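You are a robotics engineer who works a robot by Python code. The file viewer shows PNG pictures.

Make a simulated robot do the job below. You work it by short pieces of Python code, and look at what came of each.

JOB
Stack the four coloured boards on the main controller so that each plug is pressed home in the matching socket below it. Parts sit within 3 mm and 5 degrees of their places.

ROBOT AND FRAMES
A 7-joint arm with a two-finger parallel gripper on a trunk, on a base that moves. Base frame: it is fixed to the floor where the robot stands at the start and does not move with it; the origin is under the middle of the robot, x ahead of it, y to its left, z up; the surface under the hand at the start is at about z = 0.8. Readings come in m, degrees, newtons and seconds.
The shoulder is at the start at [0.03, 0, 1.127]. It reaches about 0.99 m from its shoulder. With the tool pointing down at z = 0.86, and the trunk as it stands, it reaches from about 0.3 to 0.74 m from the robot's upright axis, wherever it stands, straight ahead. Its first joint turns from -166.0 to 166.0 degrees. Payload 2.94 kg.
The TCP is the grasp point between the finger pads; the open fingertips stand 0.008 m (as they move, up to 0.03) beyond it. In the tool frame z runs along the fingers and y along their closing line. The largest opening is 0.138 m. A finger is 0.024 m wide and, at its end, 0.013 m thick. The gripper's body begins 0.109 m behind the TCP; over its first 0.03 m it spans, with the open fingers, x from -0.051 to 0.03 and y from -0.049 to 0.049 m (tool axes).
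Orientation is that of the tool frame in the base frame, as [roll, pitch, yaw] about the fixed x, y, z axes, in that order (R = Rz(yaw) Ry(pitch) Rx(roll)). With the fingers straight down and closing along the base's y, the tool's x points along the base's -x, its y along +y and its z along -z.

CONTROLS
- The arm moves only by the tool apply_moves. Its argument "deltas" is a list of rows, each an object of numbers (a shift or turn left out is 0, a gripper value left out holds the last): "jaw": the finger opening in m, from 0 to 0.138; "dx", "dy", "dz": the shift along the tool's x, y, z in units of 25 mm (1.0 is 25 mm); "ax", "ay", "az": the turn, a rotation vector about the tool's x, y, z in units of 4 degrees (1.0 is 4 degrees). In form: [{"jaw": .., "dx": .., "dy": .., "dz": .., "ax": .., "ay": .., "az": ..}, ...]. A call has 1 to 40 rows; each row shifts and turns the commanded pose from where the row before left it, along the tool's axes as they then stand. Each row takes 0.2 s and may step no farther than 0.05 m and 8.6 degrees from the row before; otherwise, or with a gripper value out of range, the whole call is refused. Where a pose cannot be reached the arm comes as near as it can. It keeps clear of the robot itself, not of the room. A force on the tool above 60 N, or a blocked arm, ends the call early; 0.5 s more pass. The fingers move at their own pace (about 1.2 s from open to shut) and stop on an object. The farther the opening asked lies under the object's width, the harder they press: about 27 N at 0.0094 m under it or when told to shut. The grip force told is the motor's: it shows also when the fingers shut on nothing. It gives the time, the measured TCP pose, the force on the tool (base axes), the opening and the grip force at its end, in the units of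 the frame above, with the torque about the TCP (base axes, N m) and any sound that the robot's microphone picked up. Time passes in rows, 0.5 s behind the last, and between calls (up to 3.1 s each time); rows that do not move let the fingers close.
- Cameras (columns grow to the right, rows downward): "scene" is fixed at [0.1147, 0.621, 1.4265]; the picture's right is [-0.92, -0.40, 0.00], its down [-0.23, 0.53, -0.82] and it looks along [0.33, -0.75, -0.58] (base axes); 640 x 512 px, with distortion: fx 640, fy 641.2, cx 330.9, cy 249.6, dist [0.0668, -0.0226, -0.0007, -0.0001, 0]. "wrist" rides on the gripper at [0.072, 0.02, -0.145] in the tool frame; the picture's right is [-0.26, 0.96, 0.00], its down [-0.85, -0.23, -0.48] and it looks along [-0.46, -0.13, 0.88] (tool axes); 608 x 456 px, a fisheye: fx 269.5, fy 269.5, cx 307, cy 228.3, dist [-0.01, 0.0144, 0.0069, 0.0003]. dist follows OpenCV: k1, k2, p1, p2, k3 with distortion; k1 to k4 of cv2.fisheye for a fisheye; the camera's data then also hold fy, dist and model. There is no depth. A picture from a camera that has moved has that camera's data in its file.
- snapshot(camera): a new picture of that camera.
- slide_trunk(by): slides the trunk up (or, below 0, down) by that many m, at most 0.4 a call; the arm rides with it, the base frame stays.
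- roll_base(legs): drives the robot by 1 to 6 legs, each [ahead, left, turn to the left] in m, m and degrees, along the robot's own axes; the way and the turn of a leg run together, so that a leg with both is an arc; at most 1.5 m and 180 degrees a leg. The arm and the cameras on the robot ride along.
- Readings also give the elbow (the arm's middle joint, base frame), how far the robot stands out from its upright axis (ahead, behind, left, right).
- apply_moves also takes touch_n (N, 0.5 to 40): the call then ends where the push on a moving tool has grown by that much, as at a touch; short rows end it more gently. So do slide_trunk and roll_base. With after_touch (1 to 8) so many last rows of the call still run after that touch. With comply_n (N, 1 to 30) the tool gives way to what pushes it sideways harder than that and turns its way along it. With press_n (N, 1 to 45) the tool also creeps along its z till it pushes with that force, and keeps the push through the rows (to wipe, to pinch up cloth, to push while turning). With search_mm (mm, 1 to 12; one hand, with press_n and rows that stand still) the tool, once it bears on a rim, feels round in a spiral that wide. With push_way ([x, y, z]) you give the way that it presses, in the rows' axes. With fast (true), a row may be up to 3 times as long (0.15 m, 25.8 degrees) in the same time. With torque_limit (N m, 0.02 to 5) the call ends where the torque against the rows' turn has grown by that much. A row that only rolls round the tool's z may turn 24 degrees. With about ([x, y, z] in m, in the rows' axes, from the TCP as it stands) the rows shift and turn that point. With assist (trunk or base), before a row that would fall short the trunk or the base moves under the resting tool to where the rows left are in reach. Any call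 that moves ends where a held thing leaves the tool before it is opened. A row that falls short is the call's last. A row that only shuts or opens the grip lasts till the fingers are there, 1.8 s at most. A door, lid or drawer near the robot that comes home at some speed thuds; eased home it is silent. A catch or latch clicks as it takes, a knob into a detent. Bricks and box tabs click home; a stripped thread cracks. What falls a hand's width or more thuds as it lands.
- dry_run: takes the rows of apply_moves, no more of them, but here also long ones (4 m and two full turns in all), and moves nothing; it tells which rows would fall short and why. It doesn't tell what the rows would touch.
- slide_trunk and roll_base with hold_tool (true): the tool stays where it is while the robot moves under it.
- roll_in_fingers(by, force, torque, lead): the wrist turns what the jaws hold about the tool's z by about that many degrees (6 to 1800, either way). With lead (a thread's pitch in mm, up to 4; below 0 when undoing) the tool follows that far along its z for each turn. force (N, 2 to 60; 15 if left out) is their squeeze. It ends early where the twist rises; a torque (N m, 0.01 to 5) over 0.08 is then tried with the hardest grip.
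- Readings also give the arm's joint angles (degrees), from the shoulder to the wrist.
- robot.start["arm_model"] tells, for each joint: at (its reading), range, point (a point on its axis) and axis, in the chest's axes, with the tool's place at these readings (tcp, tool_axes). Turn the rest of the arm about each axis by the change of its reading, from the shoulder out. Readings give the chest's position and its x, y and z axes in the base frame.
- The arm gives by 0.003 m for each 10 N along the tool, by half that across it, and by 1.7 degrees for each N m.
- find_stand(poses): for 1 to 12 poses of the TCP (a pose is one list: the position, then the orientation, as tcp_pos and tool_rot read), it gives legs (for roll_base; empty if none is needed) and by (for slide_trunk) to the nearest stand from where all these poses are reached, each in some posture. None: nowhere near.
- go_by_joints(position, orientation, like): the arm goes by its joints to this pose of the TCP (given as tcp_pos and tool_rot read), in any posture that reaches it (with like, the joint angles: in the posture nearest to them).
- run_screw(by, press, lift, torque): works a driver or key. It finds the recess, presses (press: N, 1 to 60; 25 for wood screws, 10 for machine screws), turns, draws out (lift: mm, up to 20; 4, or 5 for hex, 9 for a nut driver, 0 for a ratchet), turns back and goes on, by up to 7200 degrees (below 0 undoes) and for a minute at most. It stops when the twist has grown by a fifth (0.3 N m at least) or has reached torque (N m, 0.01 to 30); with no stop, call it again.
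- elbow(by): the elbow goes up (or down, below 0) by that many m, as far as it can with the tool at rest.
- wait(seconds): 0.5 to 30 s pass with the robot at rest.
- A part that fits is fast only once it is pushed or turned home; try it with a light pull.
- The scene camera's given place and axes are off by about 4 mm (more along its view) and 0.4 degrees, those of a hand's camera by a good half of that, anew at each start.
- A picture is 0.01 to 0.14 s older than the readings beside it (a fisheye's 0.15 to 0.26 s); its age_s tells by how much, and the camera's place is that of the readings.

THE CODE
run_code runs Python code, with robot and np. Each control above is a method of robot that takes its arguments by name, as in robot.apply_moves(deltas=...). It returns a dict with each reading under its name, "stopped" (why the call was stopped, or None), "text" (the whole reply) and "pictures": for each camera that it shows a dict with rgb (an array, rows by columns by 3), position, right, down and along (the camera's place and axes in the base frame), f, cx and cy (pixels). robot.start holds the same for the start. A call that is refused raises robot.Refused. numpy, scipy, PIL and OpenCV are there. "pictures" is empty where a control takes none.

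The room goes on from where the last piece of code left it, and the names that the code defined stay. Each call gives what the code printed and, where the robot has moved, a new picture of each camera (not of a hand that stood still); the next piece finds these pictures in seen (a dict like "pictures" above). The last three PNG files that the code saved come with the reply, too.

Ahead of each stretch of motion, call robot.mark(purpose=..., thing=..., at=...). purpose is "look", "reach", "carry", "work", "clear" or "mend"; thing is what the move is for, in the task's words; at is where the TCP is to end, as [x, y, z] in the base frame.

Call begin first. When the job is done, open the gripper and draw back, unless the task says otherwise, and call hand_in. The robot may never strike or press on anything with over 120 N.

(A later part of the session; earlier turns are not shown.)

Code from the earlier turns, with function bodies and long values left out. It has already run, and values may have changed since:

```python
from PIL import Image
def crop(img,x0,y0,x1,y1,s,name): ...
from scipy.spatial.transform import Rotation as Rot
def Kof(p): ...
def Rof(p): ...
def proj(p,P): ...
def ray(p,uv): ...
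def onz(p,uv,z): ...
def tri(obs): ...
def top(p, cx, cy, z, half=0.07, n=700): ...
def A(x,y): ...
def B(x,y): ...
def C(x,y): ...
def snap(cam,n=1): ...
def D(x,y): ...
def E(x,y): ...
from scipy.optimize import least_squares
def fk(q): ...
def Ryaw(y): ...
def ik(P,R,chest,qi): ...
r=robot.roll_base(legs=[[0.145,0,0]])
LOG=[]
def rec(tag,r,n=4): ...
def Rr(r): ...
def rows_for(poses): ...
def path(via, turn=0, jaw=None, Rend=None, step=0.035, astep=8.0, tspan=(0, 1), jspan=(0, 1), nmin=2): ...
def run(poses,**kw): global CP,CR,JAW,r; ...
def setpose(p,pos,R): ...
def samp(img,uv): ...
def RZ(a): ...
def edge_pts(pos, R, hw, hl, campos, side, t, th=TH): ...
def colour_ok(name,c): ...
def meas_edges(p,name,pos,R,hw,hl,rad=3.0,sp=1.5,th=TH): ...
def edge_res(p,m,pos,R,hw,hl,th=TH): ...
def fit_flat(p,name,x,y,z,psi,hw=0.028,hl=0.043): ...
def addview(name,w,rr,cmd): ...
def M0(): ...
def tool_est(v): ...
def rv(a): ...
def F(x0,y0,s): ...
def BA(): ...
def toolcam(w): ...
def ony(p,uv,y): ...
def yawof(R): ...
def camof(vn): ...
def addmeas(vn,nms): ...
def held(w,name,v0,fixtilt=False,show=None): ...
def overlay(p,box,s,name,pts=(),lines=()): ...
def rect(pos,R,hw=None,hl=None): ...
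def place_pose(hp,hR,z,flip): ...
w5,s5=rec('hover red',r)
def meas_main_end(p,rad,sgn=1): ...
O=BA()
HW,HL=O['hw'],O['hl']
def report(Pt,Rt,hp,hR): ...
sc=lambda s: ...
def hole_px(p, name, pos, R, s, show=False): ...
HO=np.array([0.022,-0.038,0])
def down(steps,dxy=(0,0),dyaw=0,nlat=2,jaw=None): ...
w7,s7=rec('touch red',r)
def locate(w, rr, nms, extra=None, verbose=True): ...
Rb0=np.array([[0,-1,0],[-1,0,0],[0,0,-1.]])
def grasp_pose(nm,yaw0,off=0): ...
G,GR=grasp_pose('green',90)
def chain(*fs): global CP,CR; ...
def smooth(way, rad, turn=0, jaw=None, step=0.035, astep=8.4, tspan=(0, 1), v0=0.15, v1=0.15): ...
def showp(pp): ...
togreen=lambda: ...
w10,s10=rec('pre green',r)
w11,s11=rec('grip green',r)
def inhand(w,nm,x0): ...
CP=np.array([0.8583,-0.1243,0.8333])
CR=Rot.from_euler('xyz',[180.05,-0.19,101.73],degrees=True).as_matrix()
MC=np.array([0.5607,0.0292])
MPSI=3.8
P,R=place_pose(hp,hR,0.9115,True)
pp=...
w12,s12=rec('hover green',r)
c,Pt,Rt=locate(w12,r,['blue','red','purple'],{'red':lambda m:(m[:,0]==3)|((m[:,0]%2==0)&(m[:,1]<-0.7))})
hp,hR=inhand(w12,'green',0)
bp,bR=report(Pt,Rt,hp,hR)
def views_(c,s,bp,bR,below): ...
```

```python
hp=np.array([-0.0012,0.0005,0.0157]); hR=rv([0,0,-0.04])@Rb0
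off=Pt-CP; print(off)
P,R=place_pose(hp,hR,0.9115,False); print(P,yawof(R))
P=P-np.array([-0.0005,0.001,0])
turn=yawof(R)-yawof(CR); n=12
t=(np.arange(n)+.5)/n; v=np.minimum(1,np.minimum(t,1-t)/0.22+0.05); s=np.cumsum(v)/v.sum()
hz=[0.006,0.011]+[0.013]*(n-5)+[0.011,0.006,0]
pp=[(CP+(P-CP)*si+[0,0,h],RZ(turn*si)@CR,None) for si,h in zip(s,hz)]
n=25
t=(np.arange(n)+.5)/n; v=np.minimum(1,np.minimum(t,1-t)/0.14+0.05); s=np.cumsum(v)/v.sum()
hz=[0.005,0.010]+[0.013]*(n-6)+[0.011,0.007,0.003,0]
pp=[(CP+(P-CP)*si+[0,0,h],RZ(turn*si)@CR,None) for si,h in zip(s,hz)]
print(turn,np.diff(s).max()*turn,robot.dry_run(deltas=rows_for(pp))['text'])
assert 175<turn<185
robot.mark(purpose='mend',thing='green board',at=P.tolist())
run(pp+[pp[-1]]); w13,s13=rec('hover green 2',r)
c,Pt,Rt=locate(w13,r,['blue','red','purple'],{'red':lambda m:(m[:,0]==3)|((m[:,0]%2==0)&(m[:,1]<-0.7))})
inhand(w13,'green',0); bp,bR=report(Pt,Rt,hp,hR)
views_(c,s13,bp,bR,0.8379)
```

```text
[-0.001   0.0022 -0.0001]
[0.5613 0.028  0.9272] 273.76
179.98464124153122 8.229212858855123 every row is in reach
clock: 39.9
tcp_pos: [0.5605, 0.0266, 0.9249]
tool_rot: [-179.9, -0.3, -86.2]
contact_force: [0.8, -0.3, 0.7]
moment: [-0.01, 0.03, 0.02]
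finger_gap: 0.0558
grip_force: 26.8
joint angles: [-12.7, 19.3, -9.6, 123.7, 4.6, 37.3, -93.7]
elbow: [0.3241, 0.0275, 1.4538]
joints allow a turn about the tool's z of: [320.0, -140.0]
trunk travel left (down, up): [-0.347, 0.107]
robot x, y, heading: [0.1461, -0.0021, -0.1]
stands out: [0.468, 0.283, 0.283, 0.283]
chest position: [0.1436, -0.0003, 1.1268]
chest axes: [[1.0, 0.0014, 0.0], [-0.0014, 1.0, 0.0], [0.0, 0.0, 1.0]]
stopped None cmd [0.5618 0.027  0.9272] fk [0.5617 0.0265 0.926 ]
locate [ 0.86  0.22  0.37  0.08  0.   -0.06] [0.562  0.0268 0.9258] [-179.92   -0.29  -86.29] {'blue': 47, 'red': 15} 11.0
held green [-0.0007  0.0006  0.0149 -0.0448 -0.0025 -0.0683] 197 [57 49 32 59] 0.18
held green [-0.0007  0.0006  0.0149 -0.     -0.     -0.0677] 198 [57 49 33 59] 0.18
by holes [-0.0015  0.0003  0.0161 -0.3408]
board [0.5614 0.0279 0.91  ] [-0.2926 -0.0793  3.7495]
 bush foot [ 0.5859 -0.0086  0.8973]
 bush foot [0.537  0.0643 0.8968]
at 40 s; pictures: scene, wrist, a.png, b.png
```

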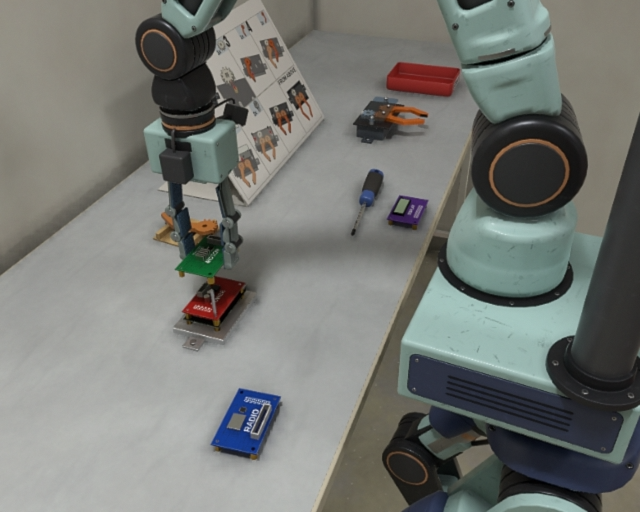

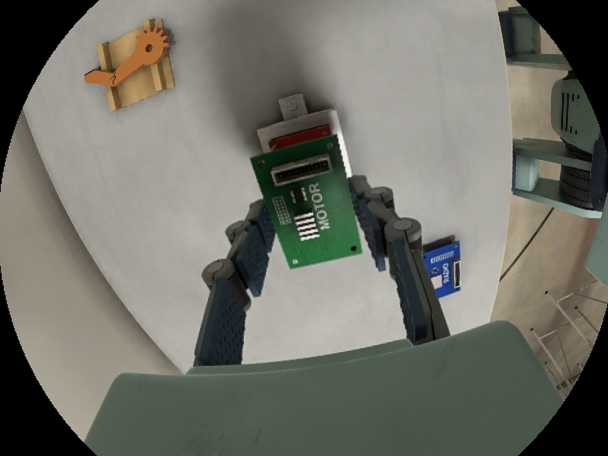

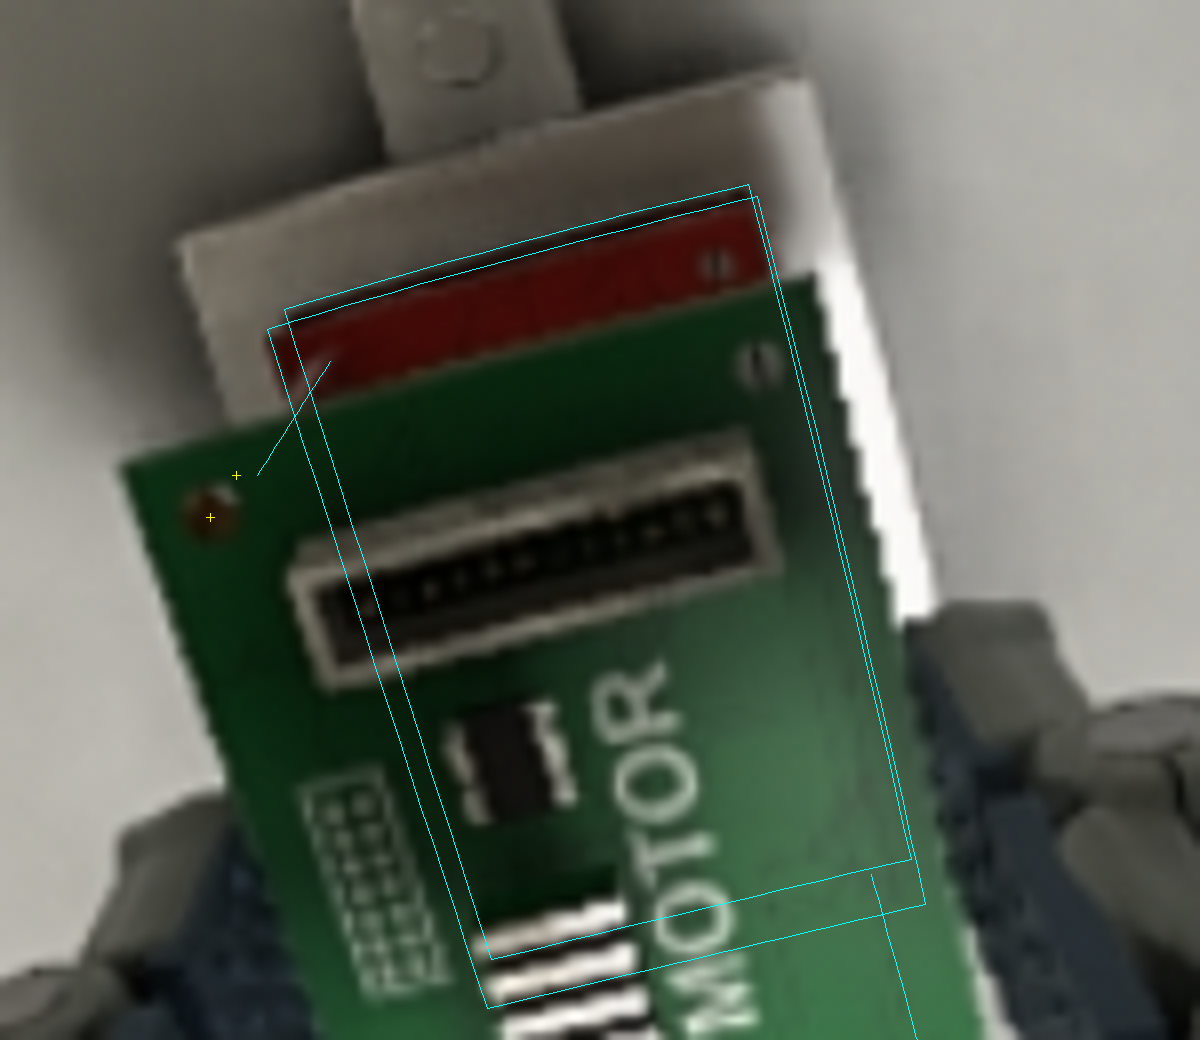

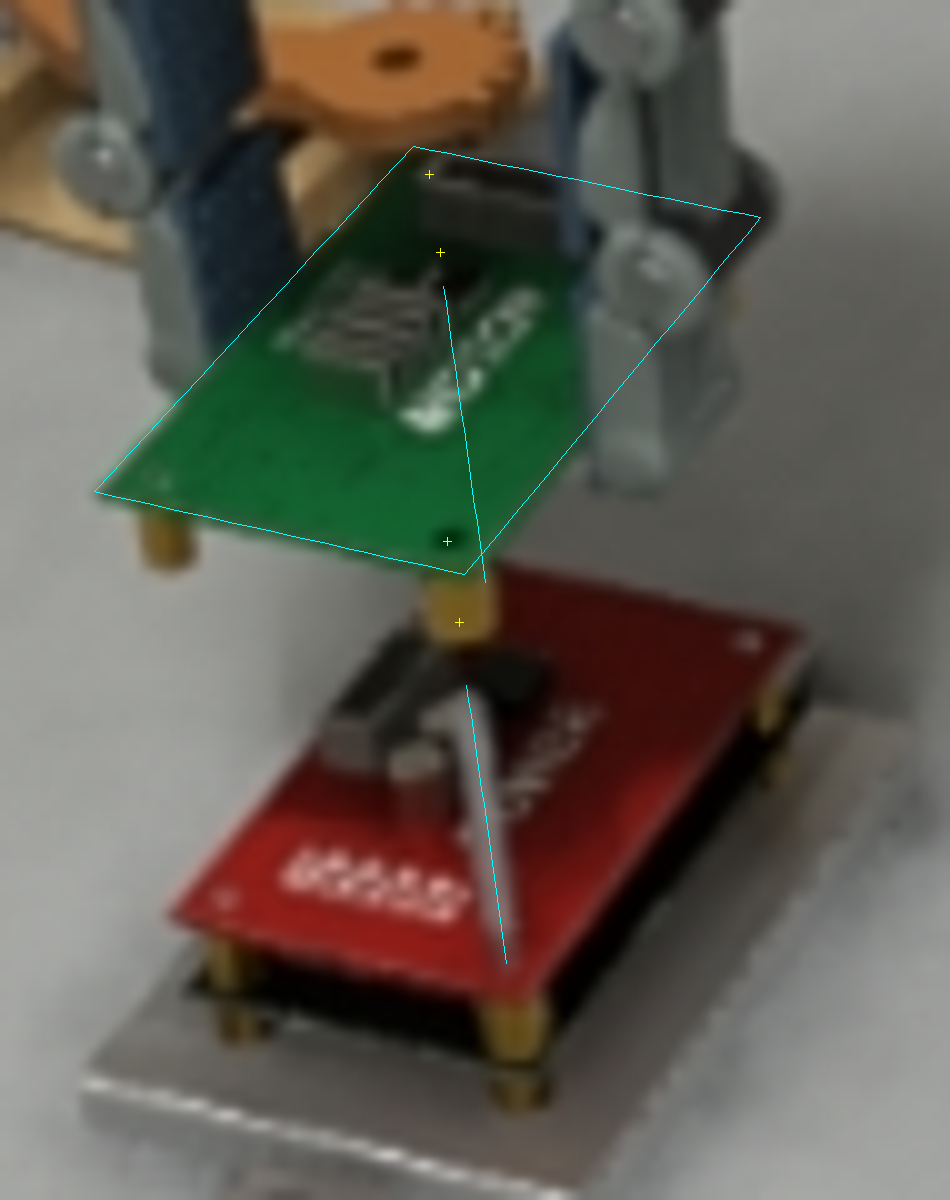

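```python
c,Pt,Rt=locate(w13,r,['blue','red','main'],{'red':lambda m:((m[:,0]%2==0)&(m[:,1]<-0.7)),'main':lambda m:m[:,0]==3})
bp,bR=report(Pt,Rt,hp,hR)
hs=hole_px(sc(s13),'green',bp,bR,-1); print('scene hole',onz(sc(s13),[hs[0]],bp[2]),bp-bR@HO)
d=MC-bp[:2]; print(d)
assert np.linalg.norm(d-[-0.0007,0.0015])<0.0006
robot.mark(purpose='carry',thing='green board',at=[CP[0]+d[0],CP[1]+d[1],0.867])
run(down([1,1.3,1.3]+[1]*10+[2,3,3,3],d),touch_n=2.5); w14,s14=rec('thread green',r)
crop(w14['rgb'],210,85,420,285,5,'a.png'); crop(s14['rgb'],140,200,290,360,6,'b.png')
```

```text
locate [ 0.82 -0.18  0.52  0.07  0.02 -0.14] [0.5619 0.0264 0.9259] [-179.94   -0.29  -86.37] {'blue': 40, 'main': 21} 8.4
board [0.5614 0.0275 0.9102] [-0.2918 -0.0635  3.6727]
 bush foot [ 0.5858 -0.0091  0.8974]
 bush foot [0.537 0.064 0.897]
scene hole [[0.5367 0.0641 0.9102]] [0.537 0.064 0.91 ]
[-0.0007  0.0017]
clock: 42.4
tcp_pos: [0.5613, 0.0274, 0.9189]
tool_rot: [-179.9, -0.3, -86.2]
contact_force: [0.1, 0.4, 0.5]
moment: [0.04, 0.05, 0.0]
finger_gap: 0.0558
grip_force: 27.0
joint angles: [-12.6, 20.2, -9.3, 123.9, 4.8, 36.3, -93.7]
elbow: [0.3276, 0.03, 1.4552]
joints allow a turn about the tool's z of: [320.0, -140.0]
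trunk travel left (down, up): [-0.347, 0.107]
robot x, y, heading: [0.1461, -0.0021, -0.1]
stands out: [0.468, 0.283, 0.283, 0.283]
chest position: [0.1435, -0.0002, 1.1267]
chest axes: [[1.0, 0.0014, 0.0], [-0.0014, 1.0, -0.0001], [0.0, 0.0001, 1.0]]
stopped in row 10: the force on the tool changed by as much as was asked; the commanded pose now lies on the row's line, as far along as the tool got
stopped stopped in row 10: the force on the tool changed by as much as was asked; the commanded pose now lies on the row's line, as far along as the tool got cmd [0.5613 0.0274 0.9189] fk [0.5612 0.0279 0.9189]
at 42 s; pictures: scene, wrist, a.png, b.png
```

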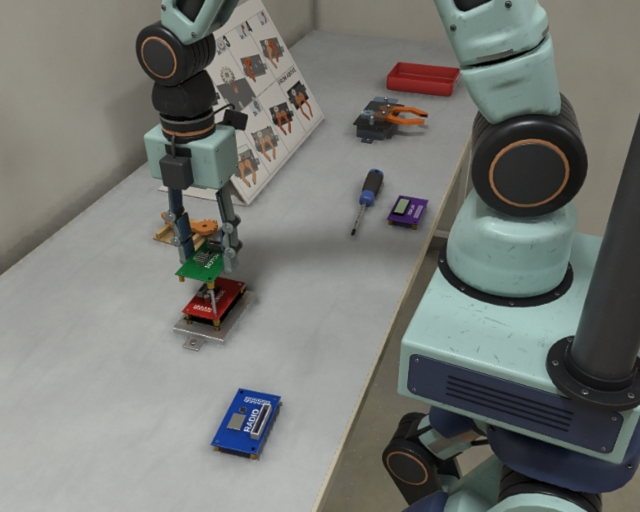

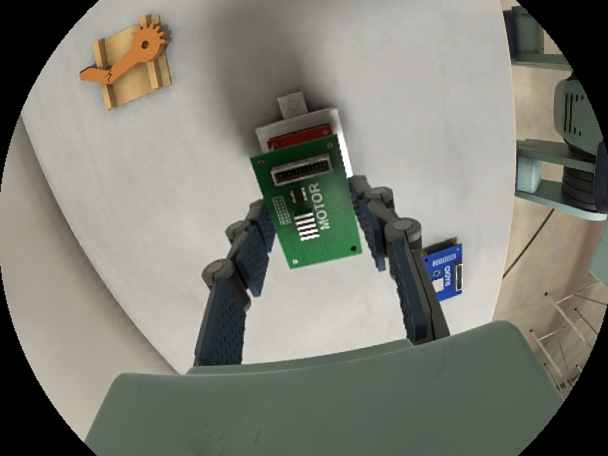

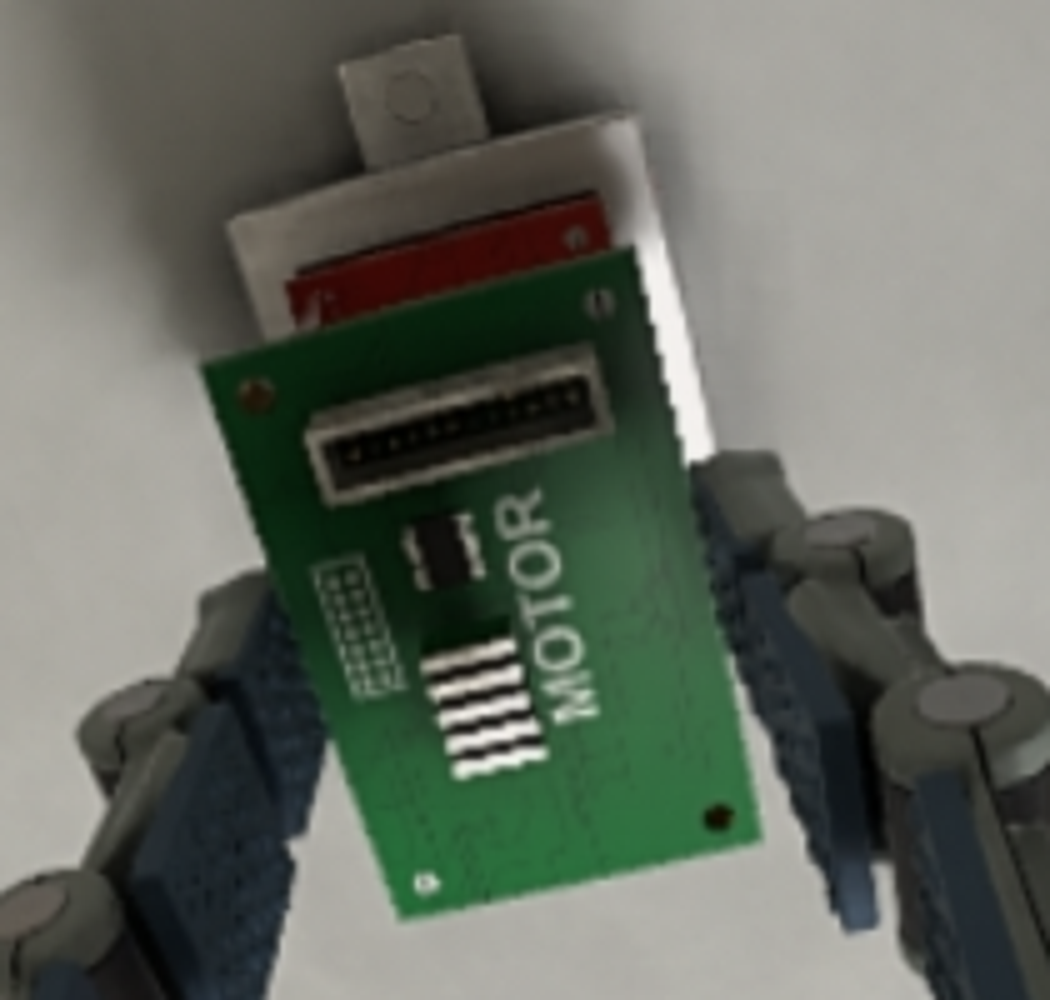

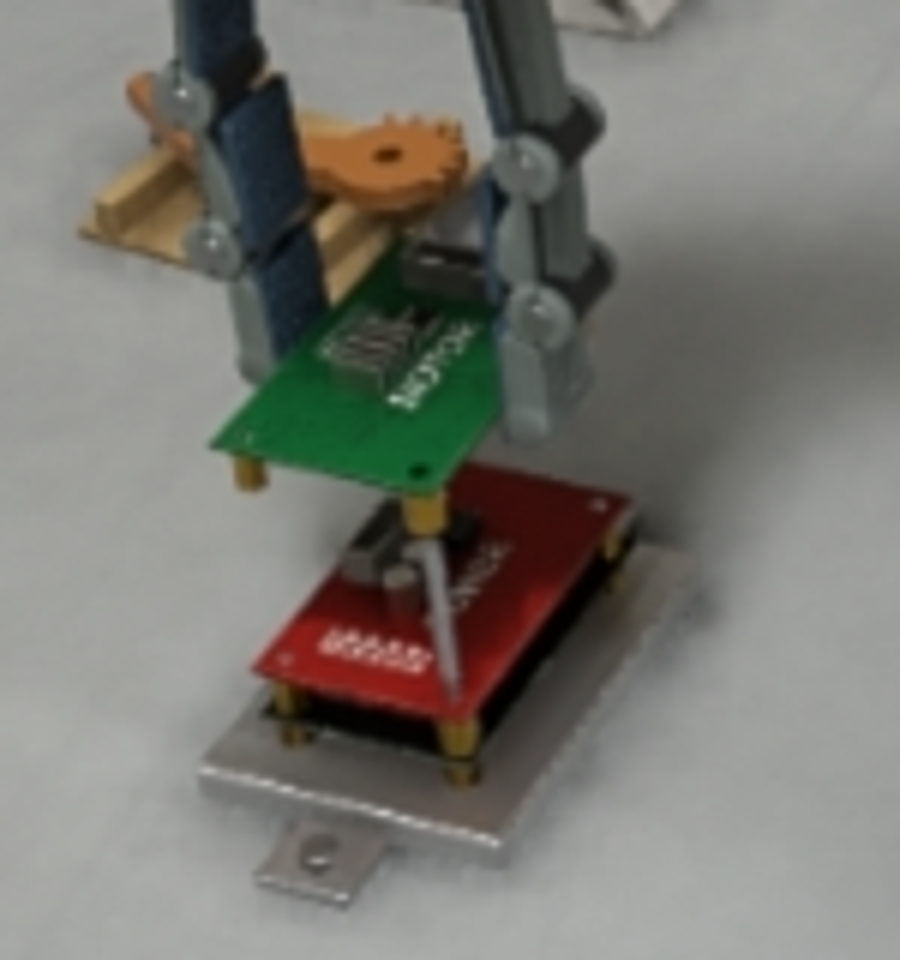

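```python
EX={'red':lambda m:((m[:,0]%2==0)&(m[:,1]<-0.7)),'main':lambda m:m[:,0]==3}
w14=snap('wrist',12)
c,Pt,Rt=locate(w14,r,['blue','red','main'],EX)
inhand(w14,'green',0);bp,bR=report(Pt,Rt,hp,hR)
hs=hole_px(sc(s14),'green',bp,bR,-1); print('scene hole',onz(sc(s14),[hs[0]],bp[2]),bp-bR@HO)
print('pins',MC+(RZ(MPSI)@HO)[:2],MC-(RZ(MPSI)@HO)[:2])
views_(c,s14,bp,bR,0.8379)
def bright(p,g=2.5):
    q=dict(p);q['rgb']=np.clip(p['rgb']*float(g),0,255).astype(np.uint8);return q
Image.fromarray(np.hstack([overlay(bright(w),(248,132,288,174),16,None) for w in (w11,w13,w14)])).save('c.png')
```

```text
locate [ 0.04  0.07 -0.1   0.01  0.    0.01] [0.5616 0.0281 0.9186] [-179.95   -0.34  -86.23] {'blue': 44, 'main': 21} 6.7
held green [-0.0007  0.0006  0.0148 -0.0295  0.0364 -0.0522] 199 [55 49 36 59] 0.2
held green [-0.0007  0.0006  0.0148 -0.      0.     -0.0577] 199 [55 49 36 59] 0.2
by holes [-0.002   0.0004  0.0169 -0.2341]
board [0.561  0.0292 0.9029] [-0.3384 -0.0514  3.8139]
 bush foot [ 0.5855 -0.0074  0.8901]
 bush foot [0.5366 0.0656 0.8896]
scene hole [[0.5373 0.065  0.9029]] [0.5365 0.0656 0.9026]
pins [ 0.5852 -0.0073] [0.5362 0.0657]
at 42 s; pictures: a.png, b.png, c.png
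```

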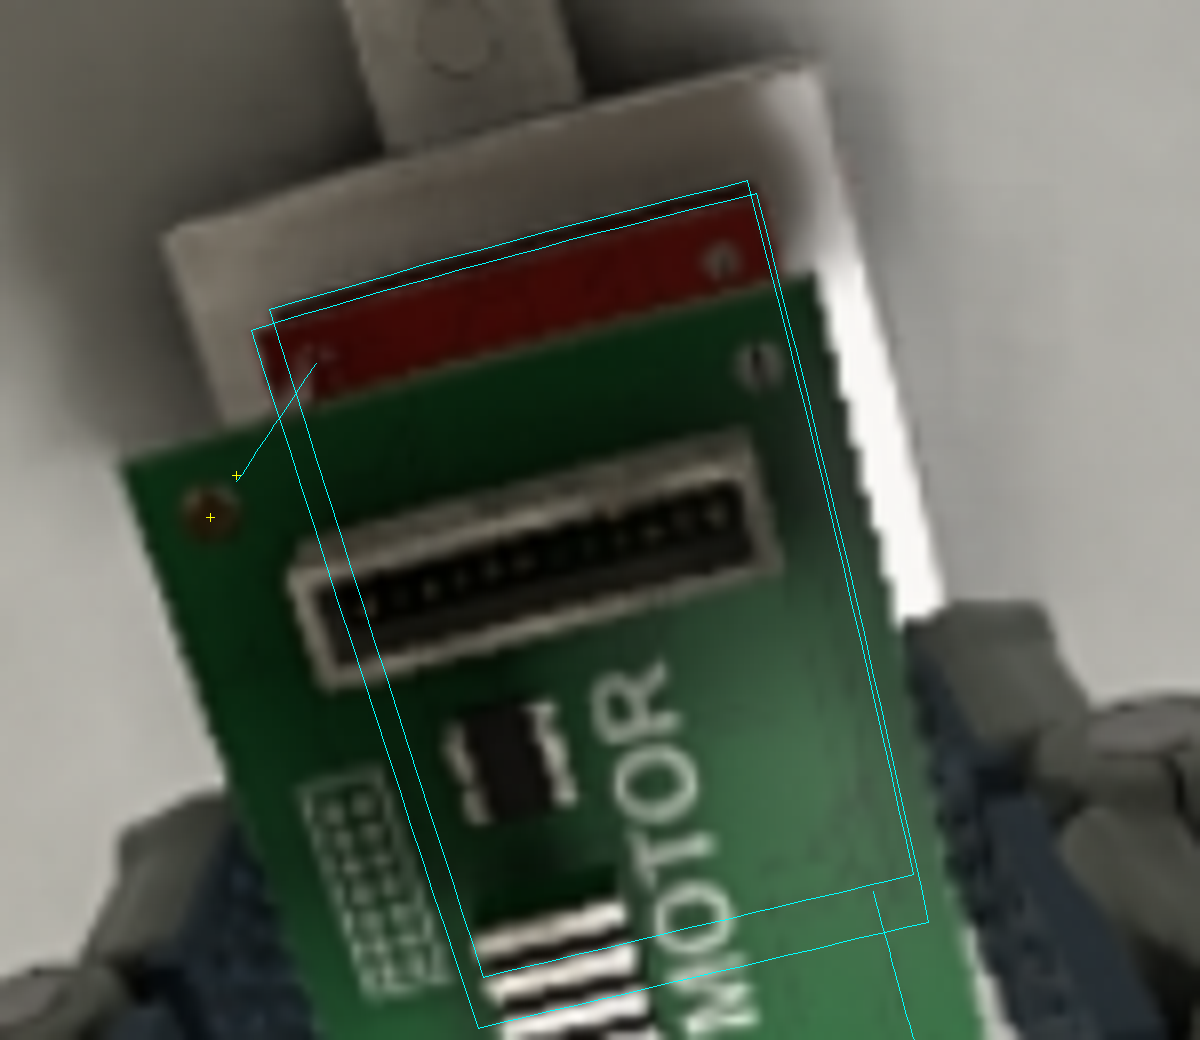

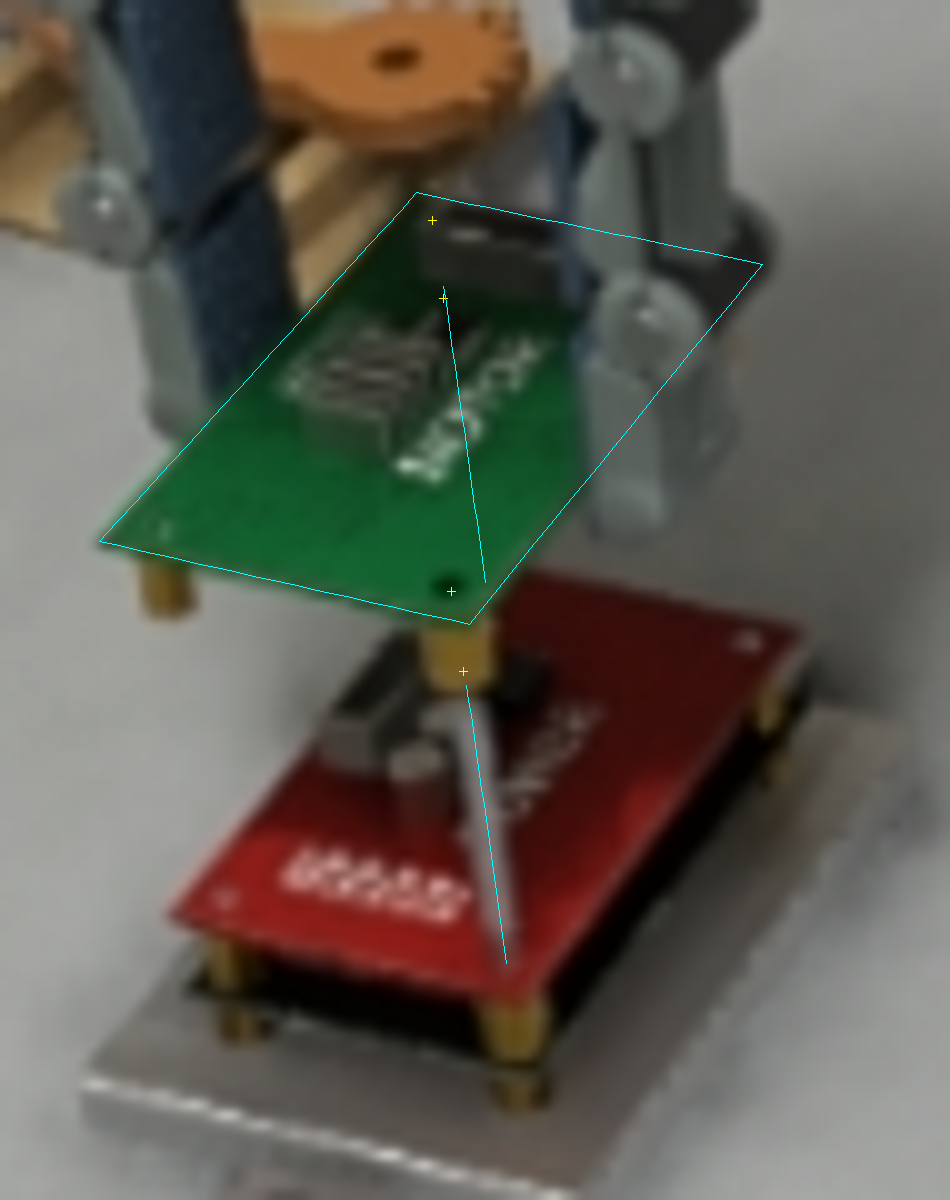

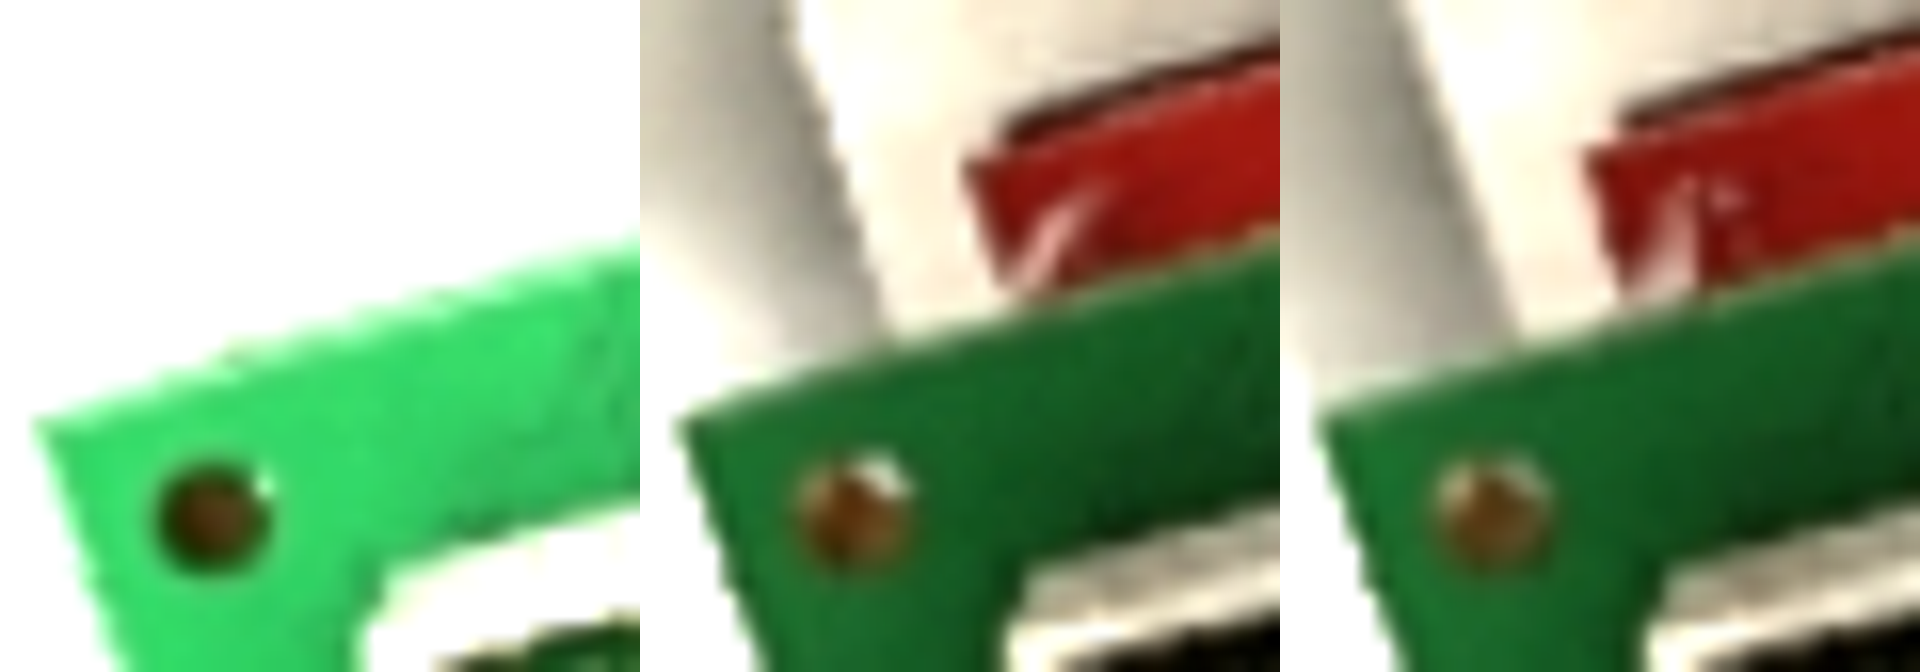

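```python
CR=LOG[-2]['cmd'][1].copy(); CP=Pt.copy()
def run(poses,**kw):
    global CP,CR,r
    r=robot.apply_moves(deltas=rows_for(poses),**kw)
    CP,CR=np.array(poses[-1][0]),poses[-1][1]
    if r['stopped']: CP[2]=r['tcp_pos'][2]
    print('\n'.join(l for l in r['text'].split('\n') if not l.startswith(('elbow','trunk','robot x','stands','chest','joints allow'))),'\ncmd',CP.round(4))
    return r
run(down([0,0.4,0.8]+[1]*6+[2,3,3,3],(-0.0009,0.0002),nlat=1),touch_n=3); w15,s15=rec('thread green 2',r)
crop(w15['rgb'],210,85,420,285,5,'a.png'); crop(s15['rgb'],140,200,290,360,6,'b.png')
```

```text
clock: 44.0
tcp_pos: [0.5597, 0.0291, 0.9184]
tool_rot: [-179.9, -0.3, -86.2]
contact_force: [0.1, 0.4, -0.8]
moment: [0.02, 0.01, 0.03]
finger_gap: 0.0558
grip_force: 26.8
joint angles: [-12.6, 20.2, -9.2, 124.1, 4.8, 36.0, -93.6]
stopped in row 5: the force on the tool changed by as much as was asked; the commanded pose now lies on the row's line, as far along as the tool got 
cmd [0.5607 0.0283 0.9184]
at 44 s; pictures: scene, wrist, a.png, b.png
```

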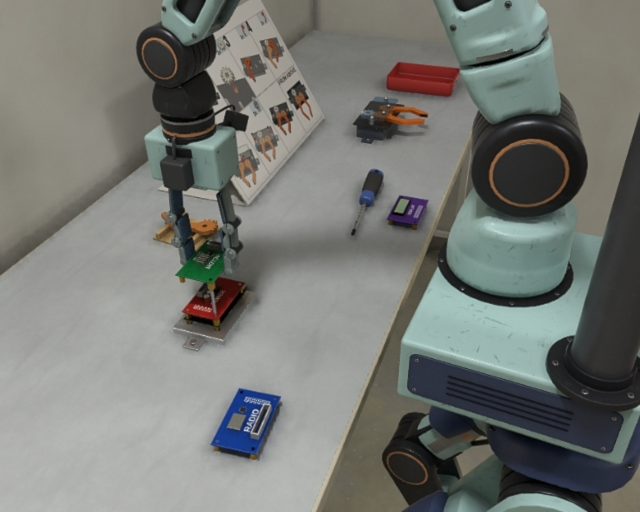

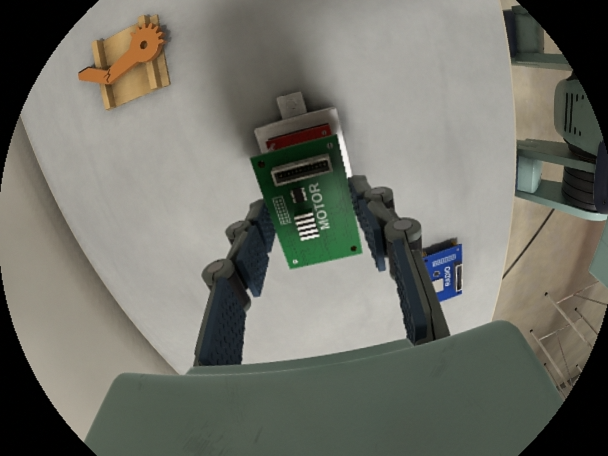

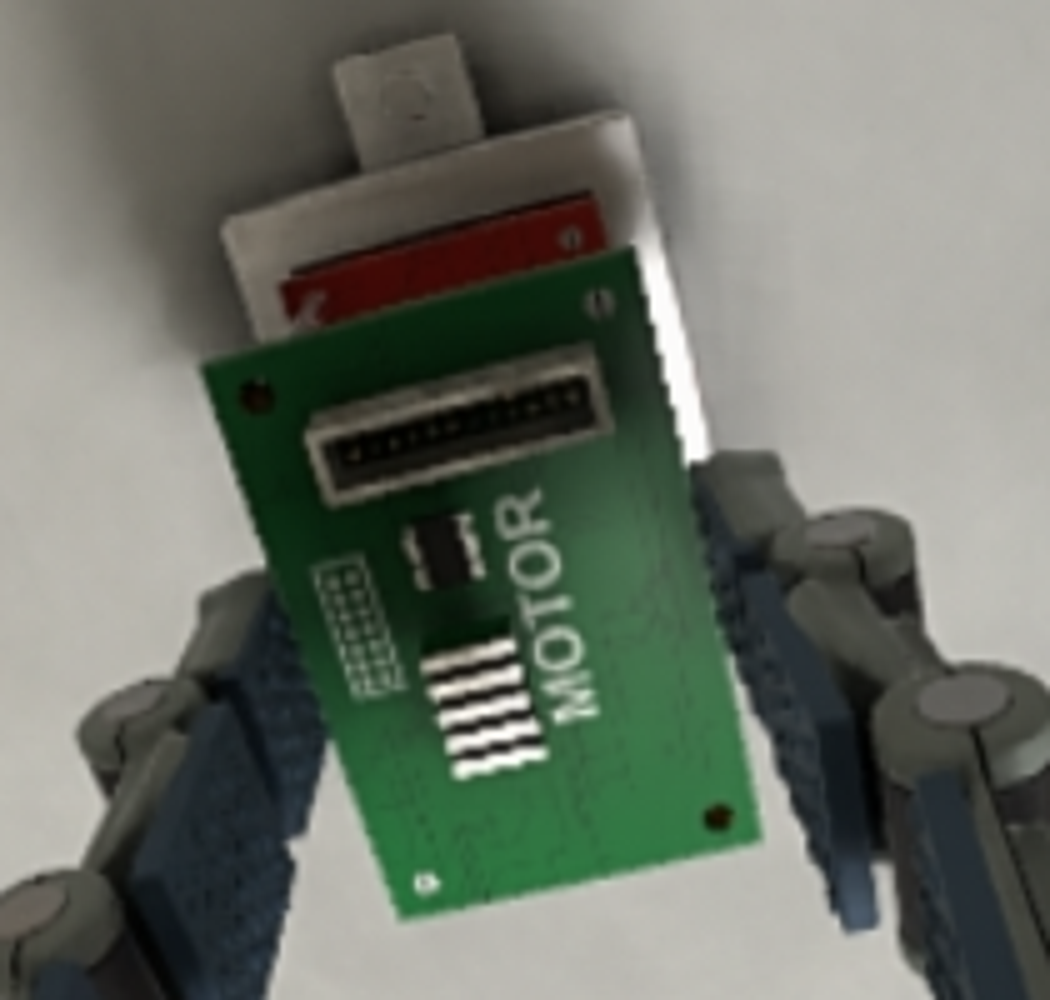

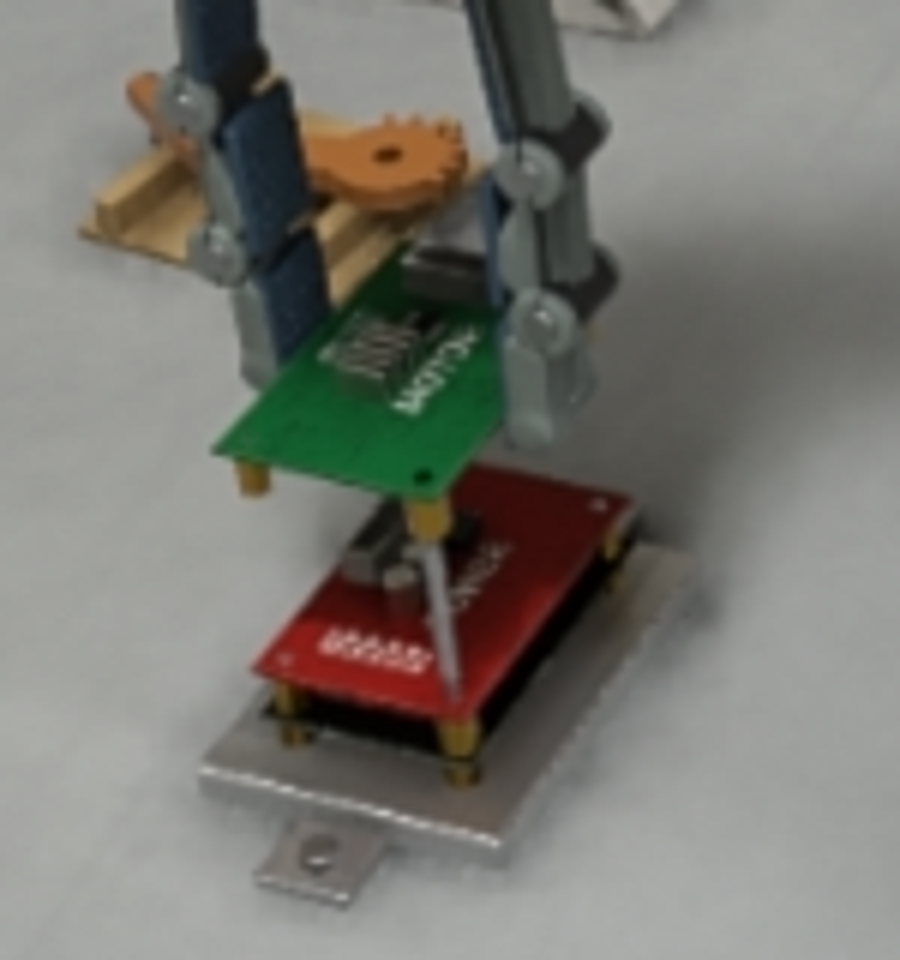

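```python
w15=snap('wrist',12); s15=snap('scene',12)
c,Pt,Rt=locate(w15,r,['blue','red','main'],EX)
inhand(w15,'green',0);bp,bR=report(Pt,Rt,hp,hR)
hs=hole_px(sc(s15),'green',bp,bR,-1); print('scene hole',onz(sc(s15),[hs[0]],bp[2]),bp-bR@HO)
# red board in the same way at hover, for comparison
hp_r=np.array([-0.02506,0.00048,0.0163]); hR_r=rv([0,0,-0.38])@Rb0
b5,R5=report(*O['tool']['w5'],hp_r,hR_r); hs=hole_px(sc(s5),'red',b5,R5,1); print('red hover hole',onz(sc(s5),[hs[0]],b5[2]),b5+R5@HO)
print('scene edges green',fit_flat(sc(s15),'green',*bp,3.8,HW,HL)[0],'red',fit_flat(sc(s10),'red',*MC,0.8379,3.8,HW,HL)[0])
views_(bright(c,1.8),s15,bp,bR,0.8379)
c7,P7,R7=locate(w7,LOG[[l['tag'] for l in LOG].index('touch red')]['r'],['blue','green'])
pl=[(np.r_[MC+(RZ(MPSI)@HO*k)[:2],z],np.r_[MC+(RZ(MPSI)@HO*k)[:2],0.8379]) for k,z in((1,0.8917),(-1,0.8869))]
overlay(c7,(245,160,390,335),7,'c.png',lines=pl)
```

```text
locate [ 0.3  -0.75 -0.55 -0.05 -0.04 -0.01] [0.5608 0.0283 0.9176] [-179.94   -0.34  -86.25] {'blue': 44, 'main': 26} 6.7
held green [-0.0007  0.0006  0.0147 -0.0173  0.0927 -0.0233] 201 [57 49 37 58] 0.19
held green [-0.0007  0.0006  0.0148 -0.      0.     -0.0397] 201 [57 49 37 58] 0.19
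by holes [-0.0011  0.0005  0.0157  0.0476]
board [0.5603 0.0294 0.9019] [-0.3446 -0.0625  3.7929]
 bush foot [ 0.5847 -0.0072  0.8891]
 bush foot [0.5358 0.0658 0.8886]
scene hole [[0.5362 0.0654 0.9019]] [0.5358 0.0658 0.9016]
board [0.5614 0.0297 0.9111] [   0.2065   -0.0257 -176.1165]
 bush foot [0.5368 0.0661 0.898 ]
 bush foot [ 0.5859 -0.0068  0.8982]
red hover hole [[0.5365 0.067  0.9111]] [0.5368 0.0661 0.911 ]
scene edges green [0.561  0.0295 5.0673 0.0277 0.0435] red [0.5604 0.0297 4.0144 0.0279 0.0439]
locate [-0.14  0.12 -0.2   0.02 -0.03 -0.02] [0.5585 0.0542 0.8541] [180.     0.24  93.52] {'blue': 95, 'green': 93} 6.6
at 44 s; pictures: a.png, b.png, c.png
```

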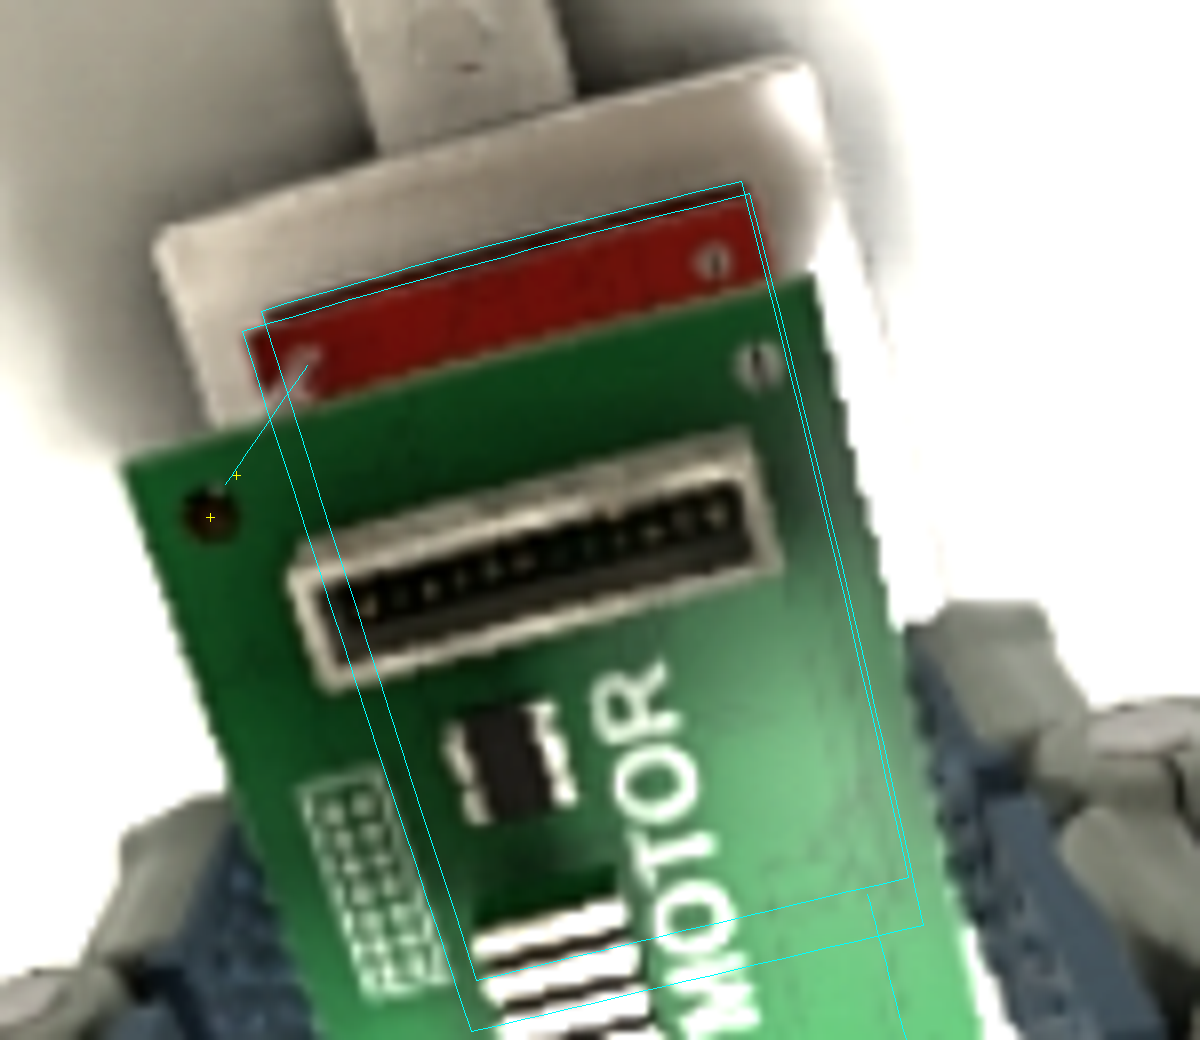

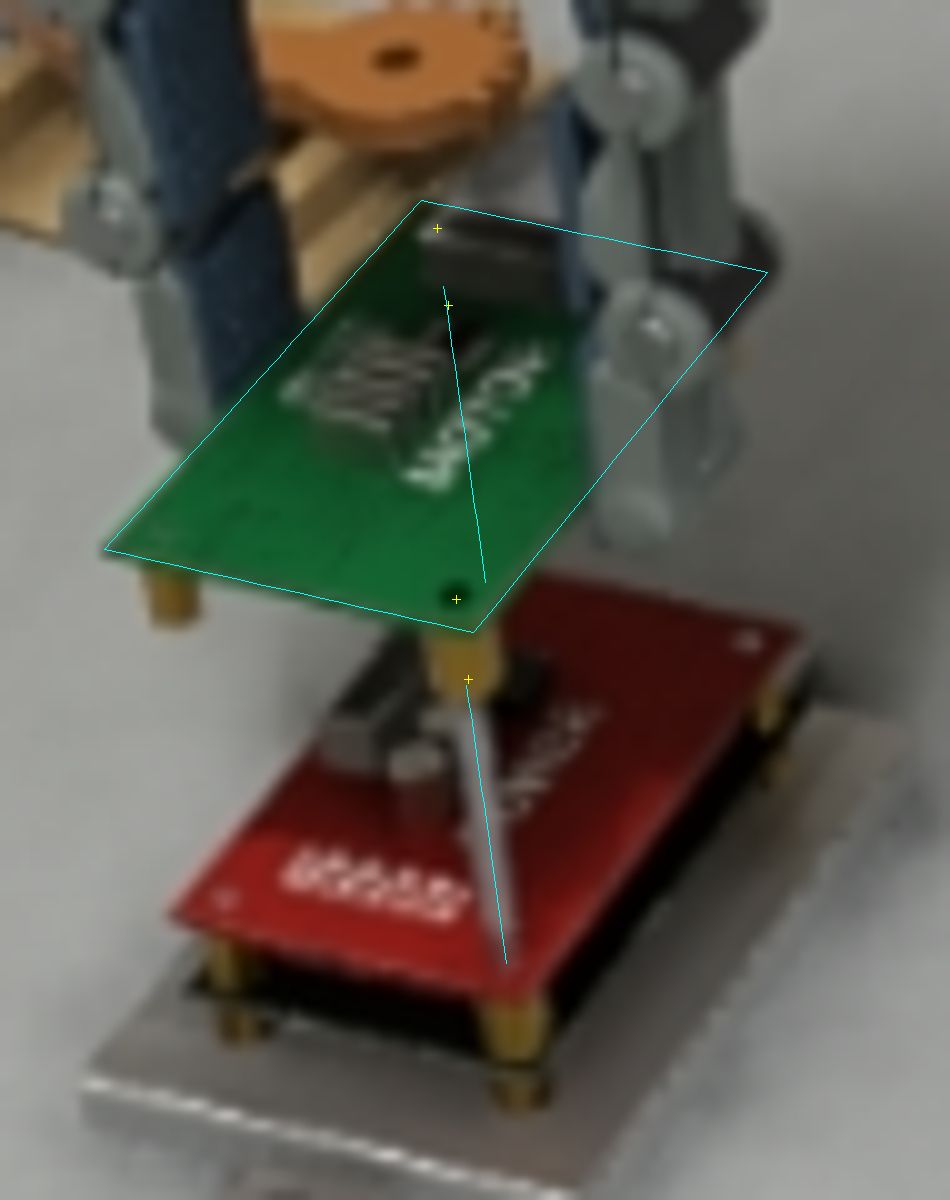

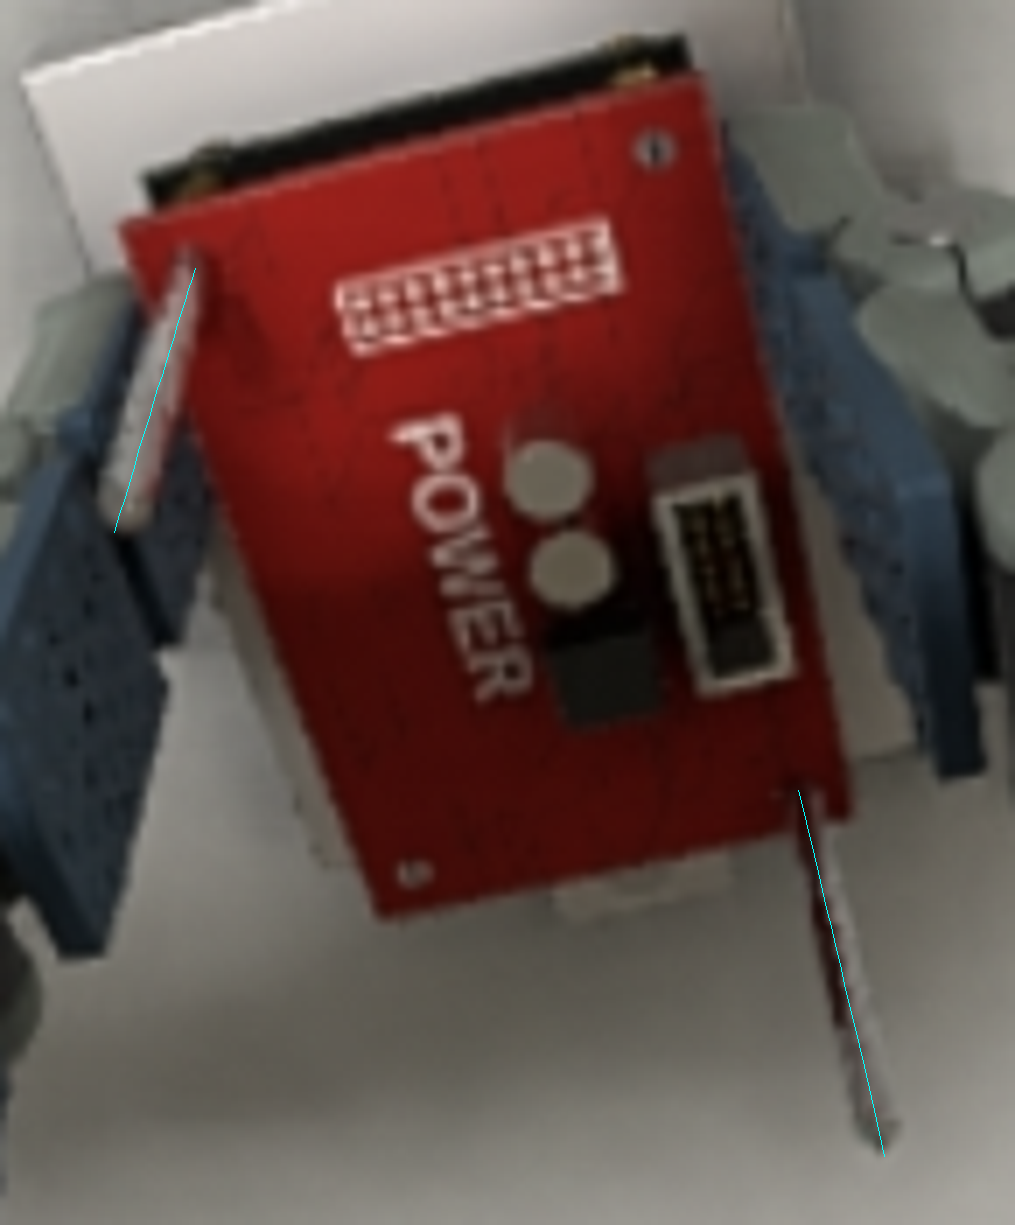

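```python
CP[2]=Pt[2]
run(down([0.8,0.8,0,0,0,0]))
w16=snap('wrist',6); c,Pt,Rt=locate(w16,r,['blue','red','main'],EX); inhand(w16,'green',0);bp,bR=report(Pt,Rt,hp,hR)
```

```text
clock: 45.2
tcp_pos: [0.5598, 0.0284, 0.9183]
tool_rot: [-179.9, -0.3, -86.0]
contact_force: [1.5, 2.5, 0.1]
mean force: [1.19, 1.35, -0.02]
moment: [0.03, -0.08, 0.05]
finger_gap: 0.0558
grip_force: 27.1
joint angles: [-12.5, 20.2, -9.2, 124.3, 4.8, 35.7, -93.8] 
cmd [0.5607 0.0283 0.916 ]
locate [ 0.41  0.19 -0.48  0.   -0.04 -0.01] [0.5604 0.0284 0.9168] [-179.84   -0.35  -86.08] {'blue': 46, 'main': 25} 5.5
held green [-0.0006  0.0006  0.0147  0.0087  0.1119 -0.0016] 202 [57 49 37 59] 0.18
held green [-0.0007  0.0006  0.0148  0.      0.     -0.0246] 202 [57 49 37 59] 0.18
by holes [-0.0011  0.0005  0.0158  0.0432]
board [0.5599 0.0294 0.901 ] [-0.3551 -0.164   3.9598]
 bush foot [ 0.5845 -0.007   0.8883]
 bush foot [0.5354 0.0657 0.8877]
at 45 s; pictures: scene, wrist
```

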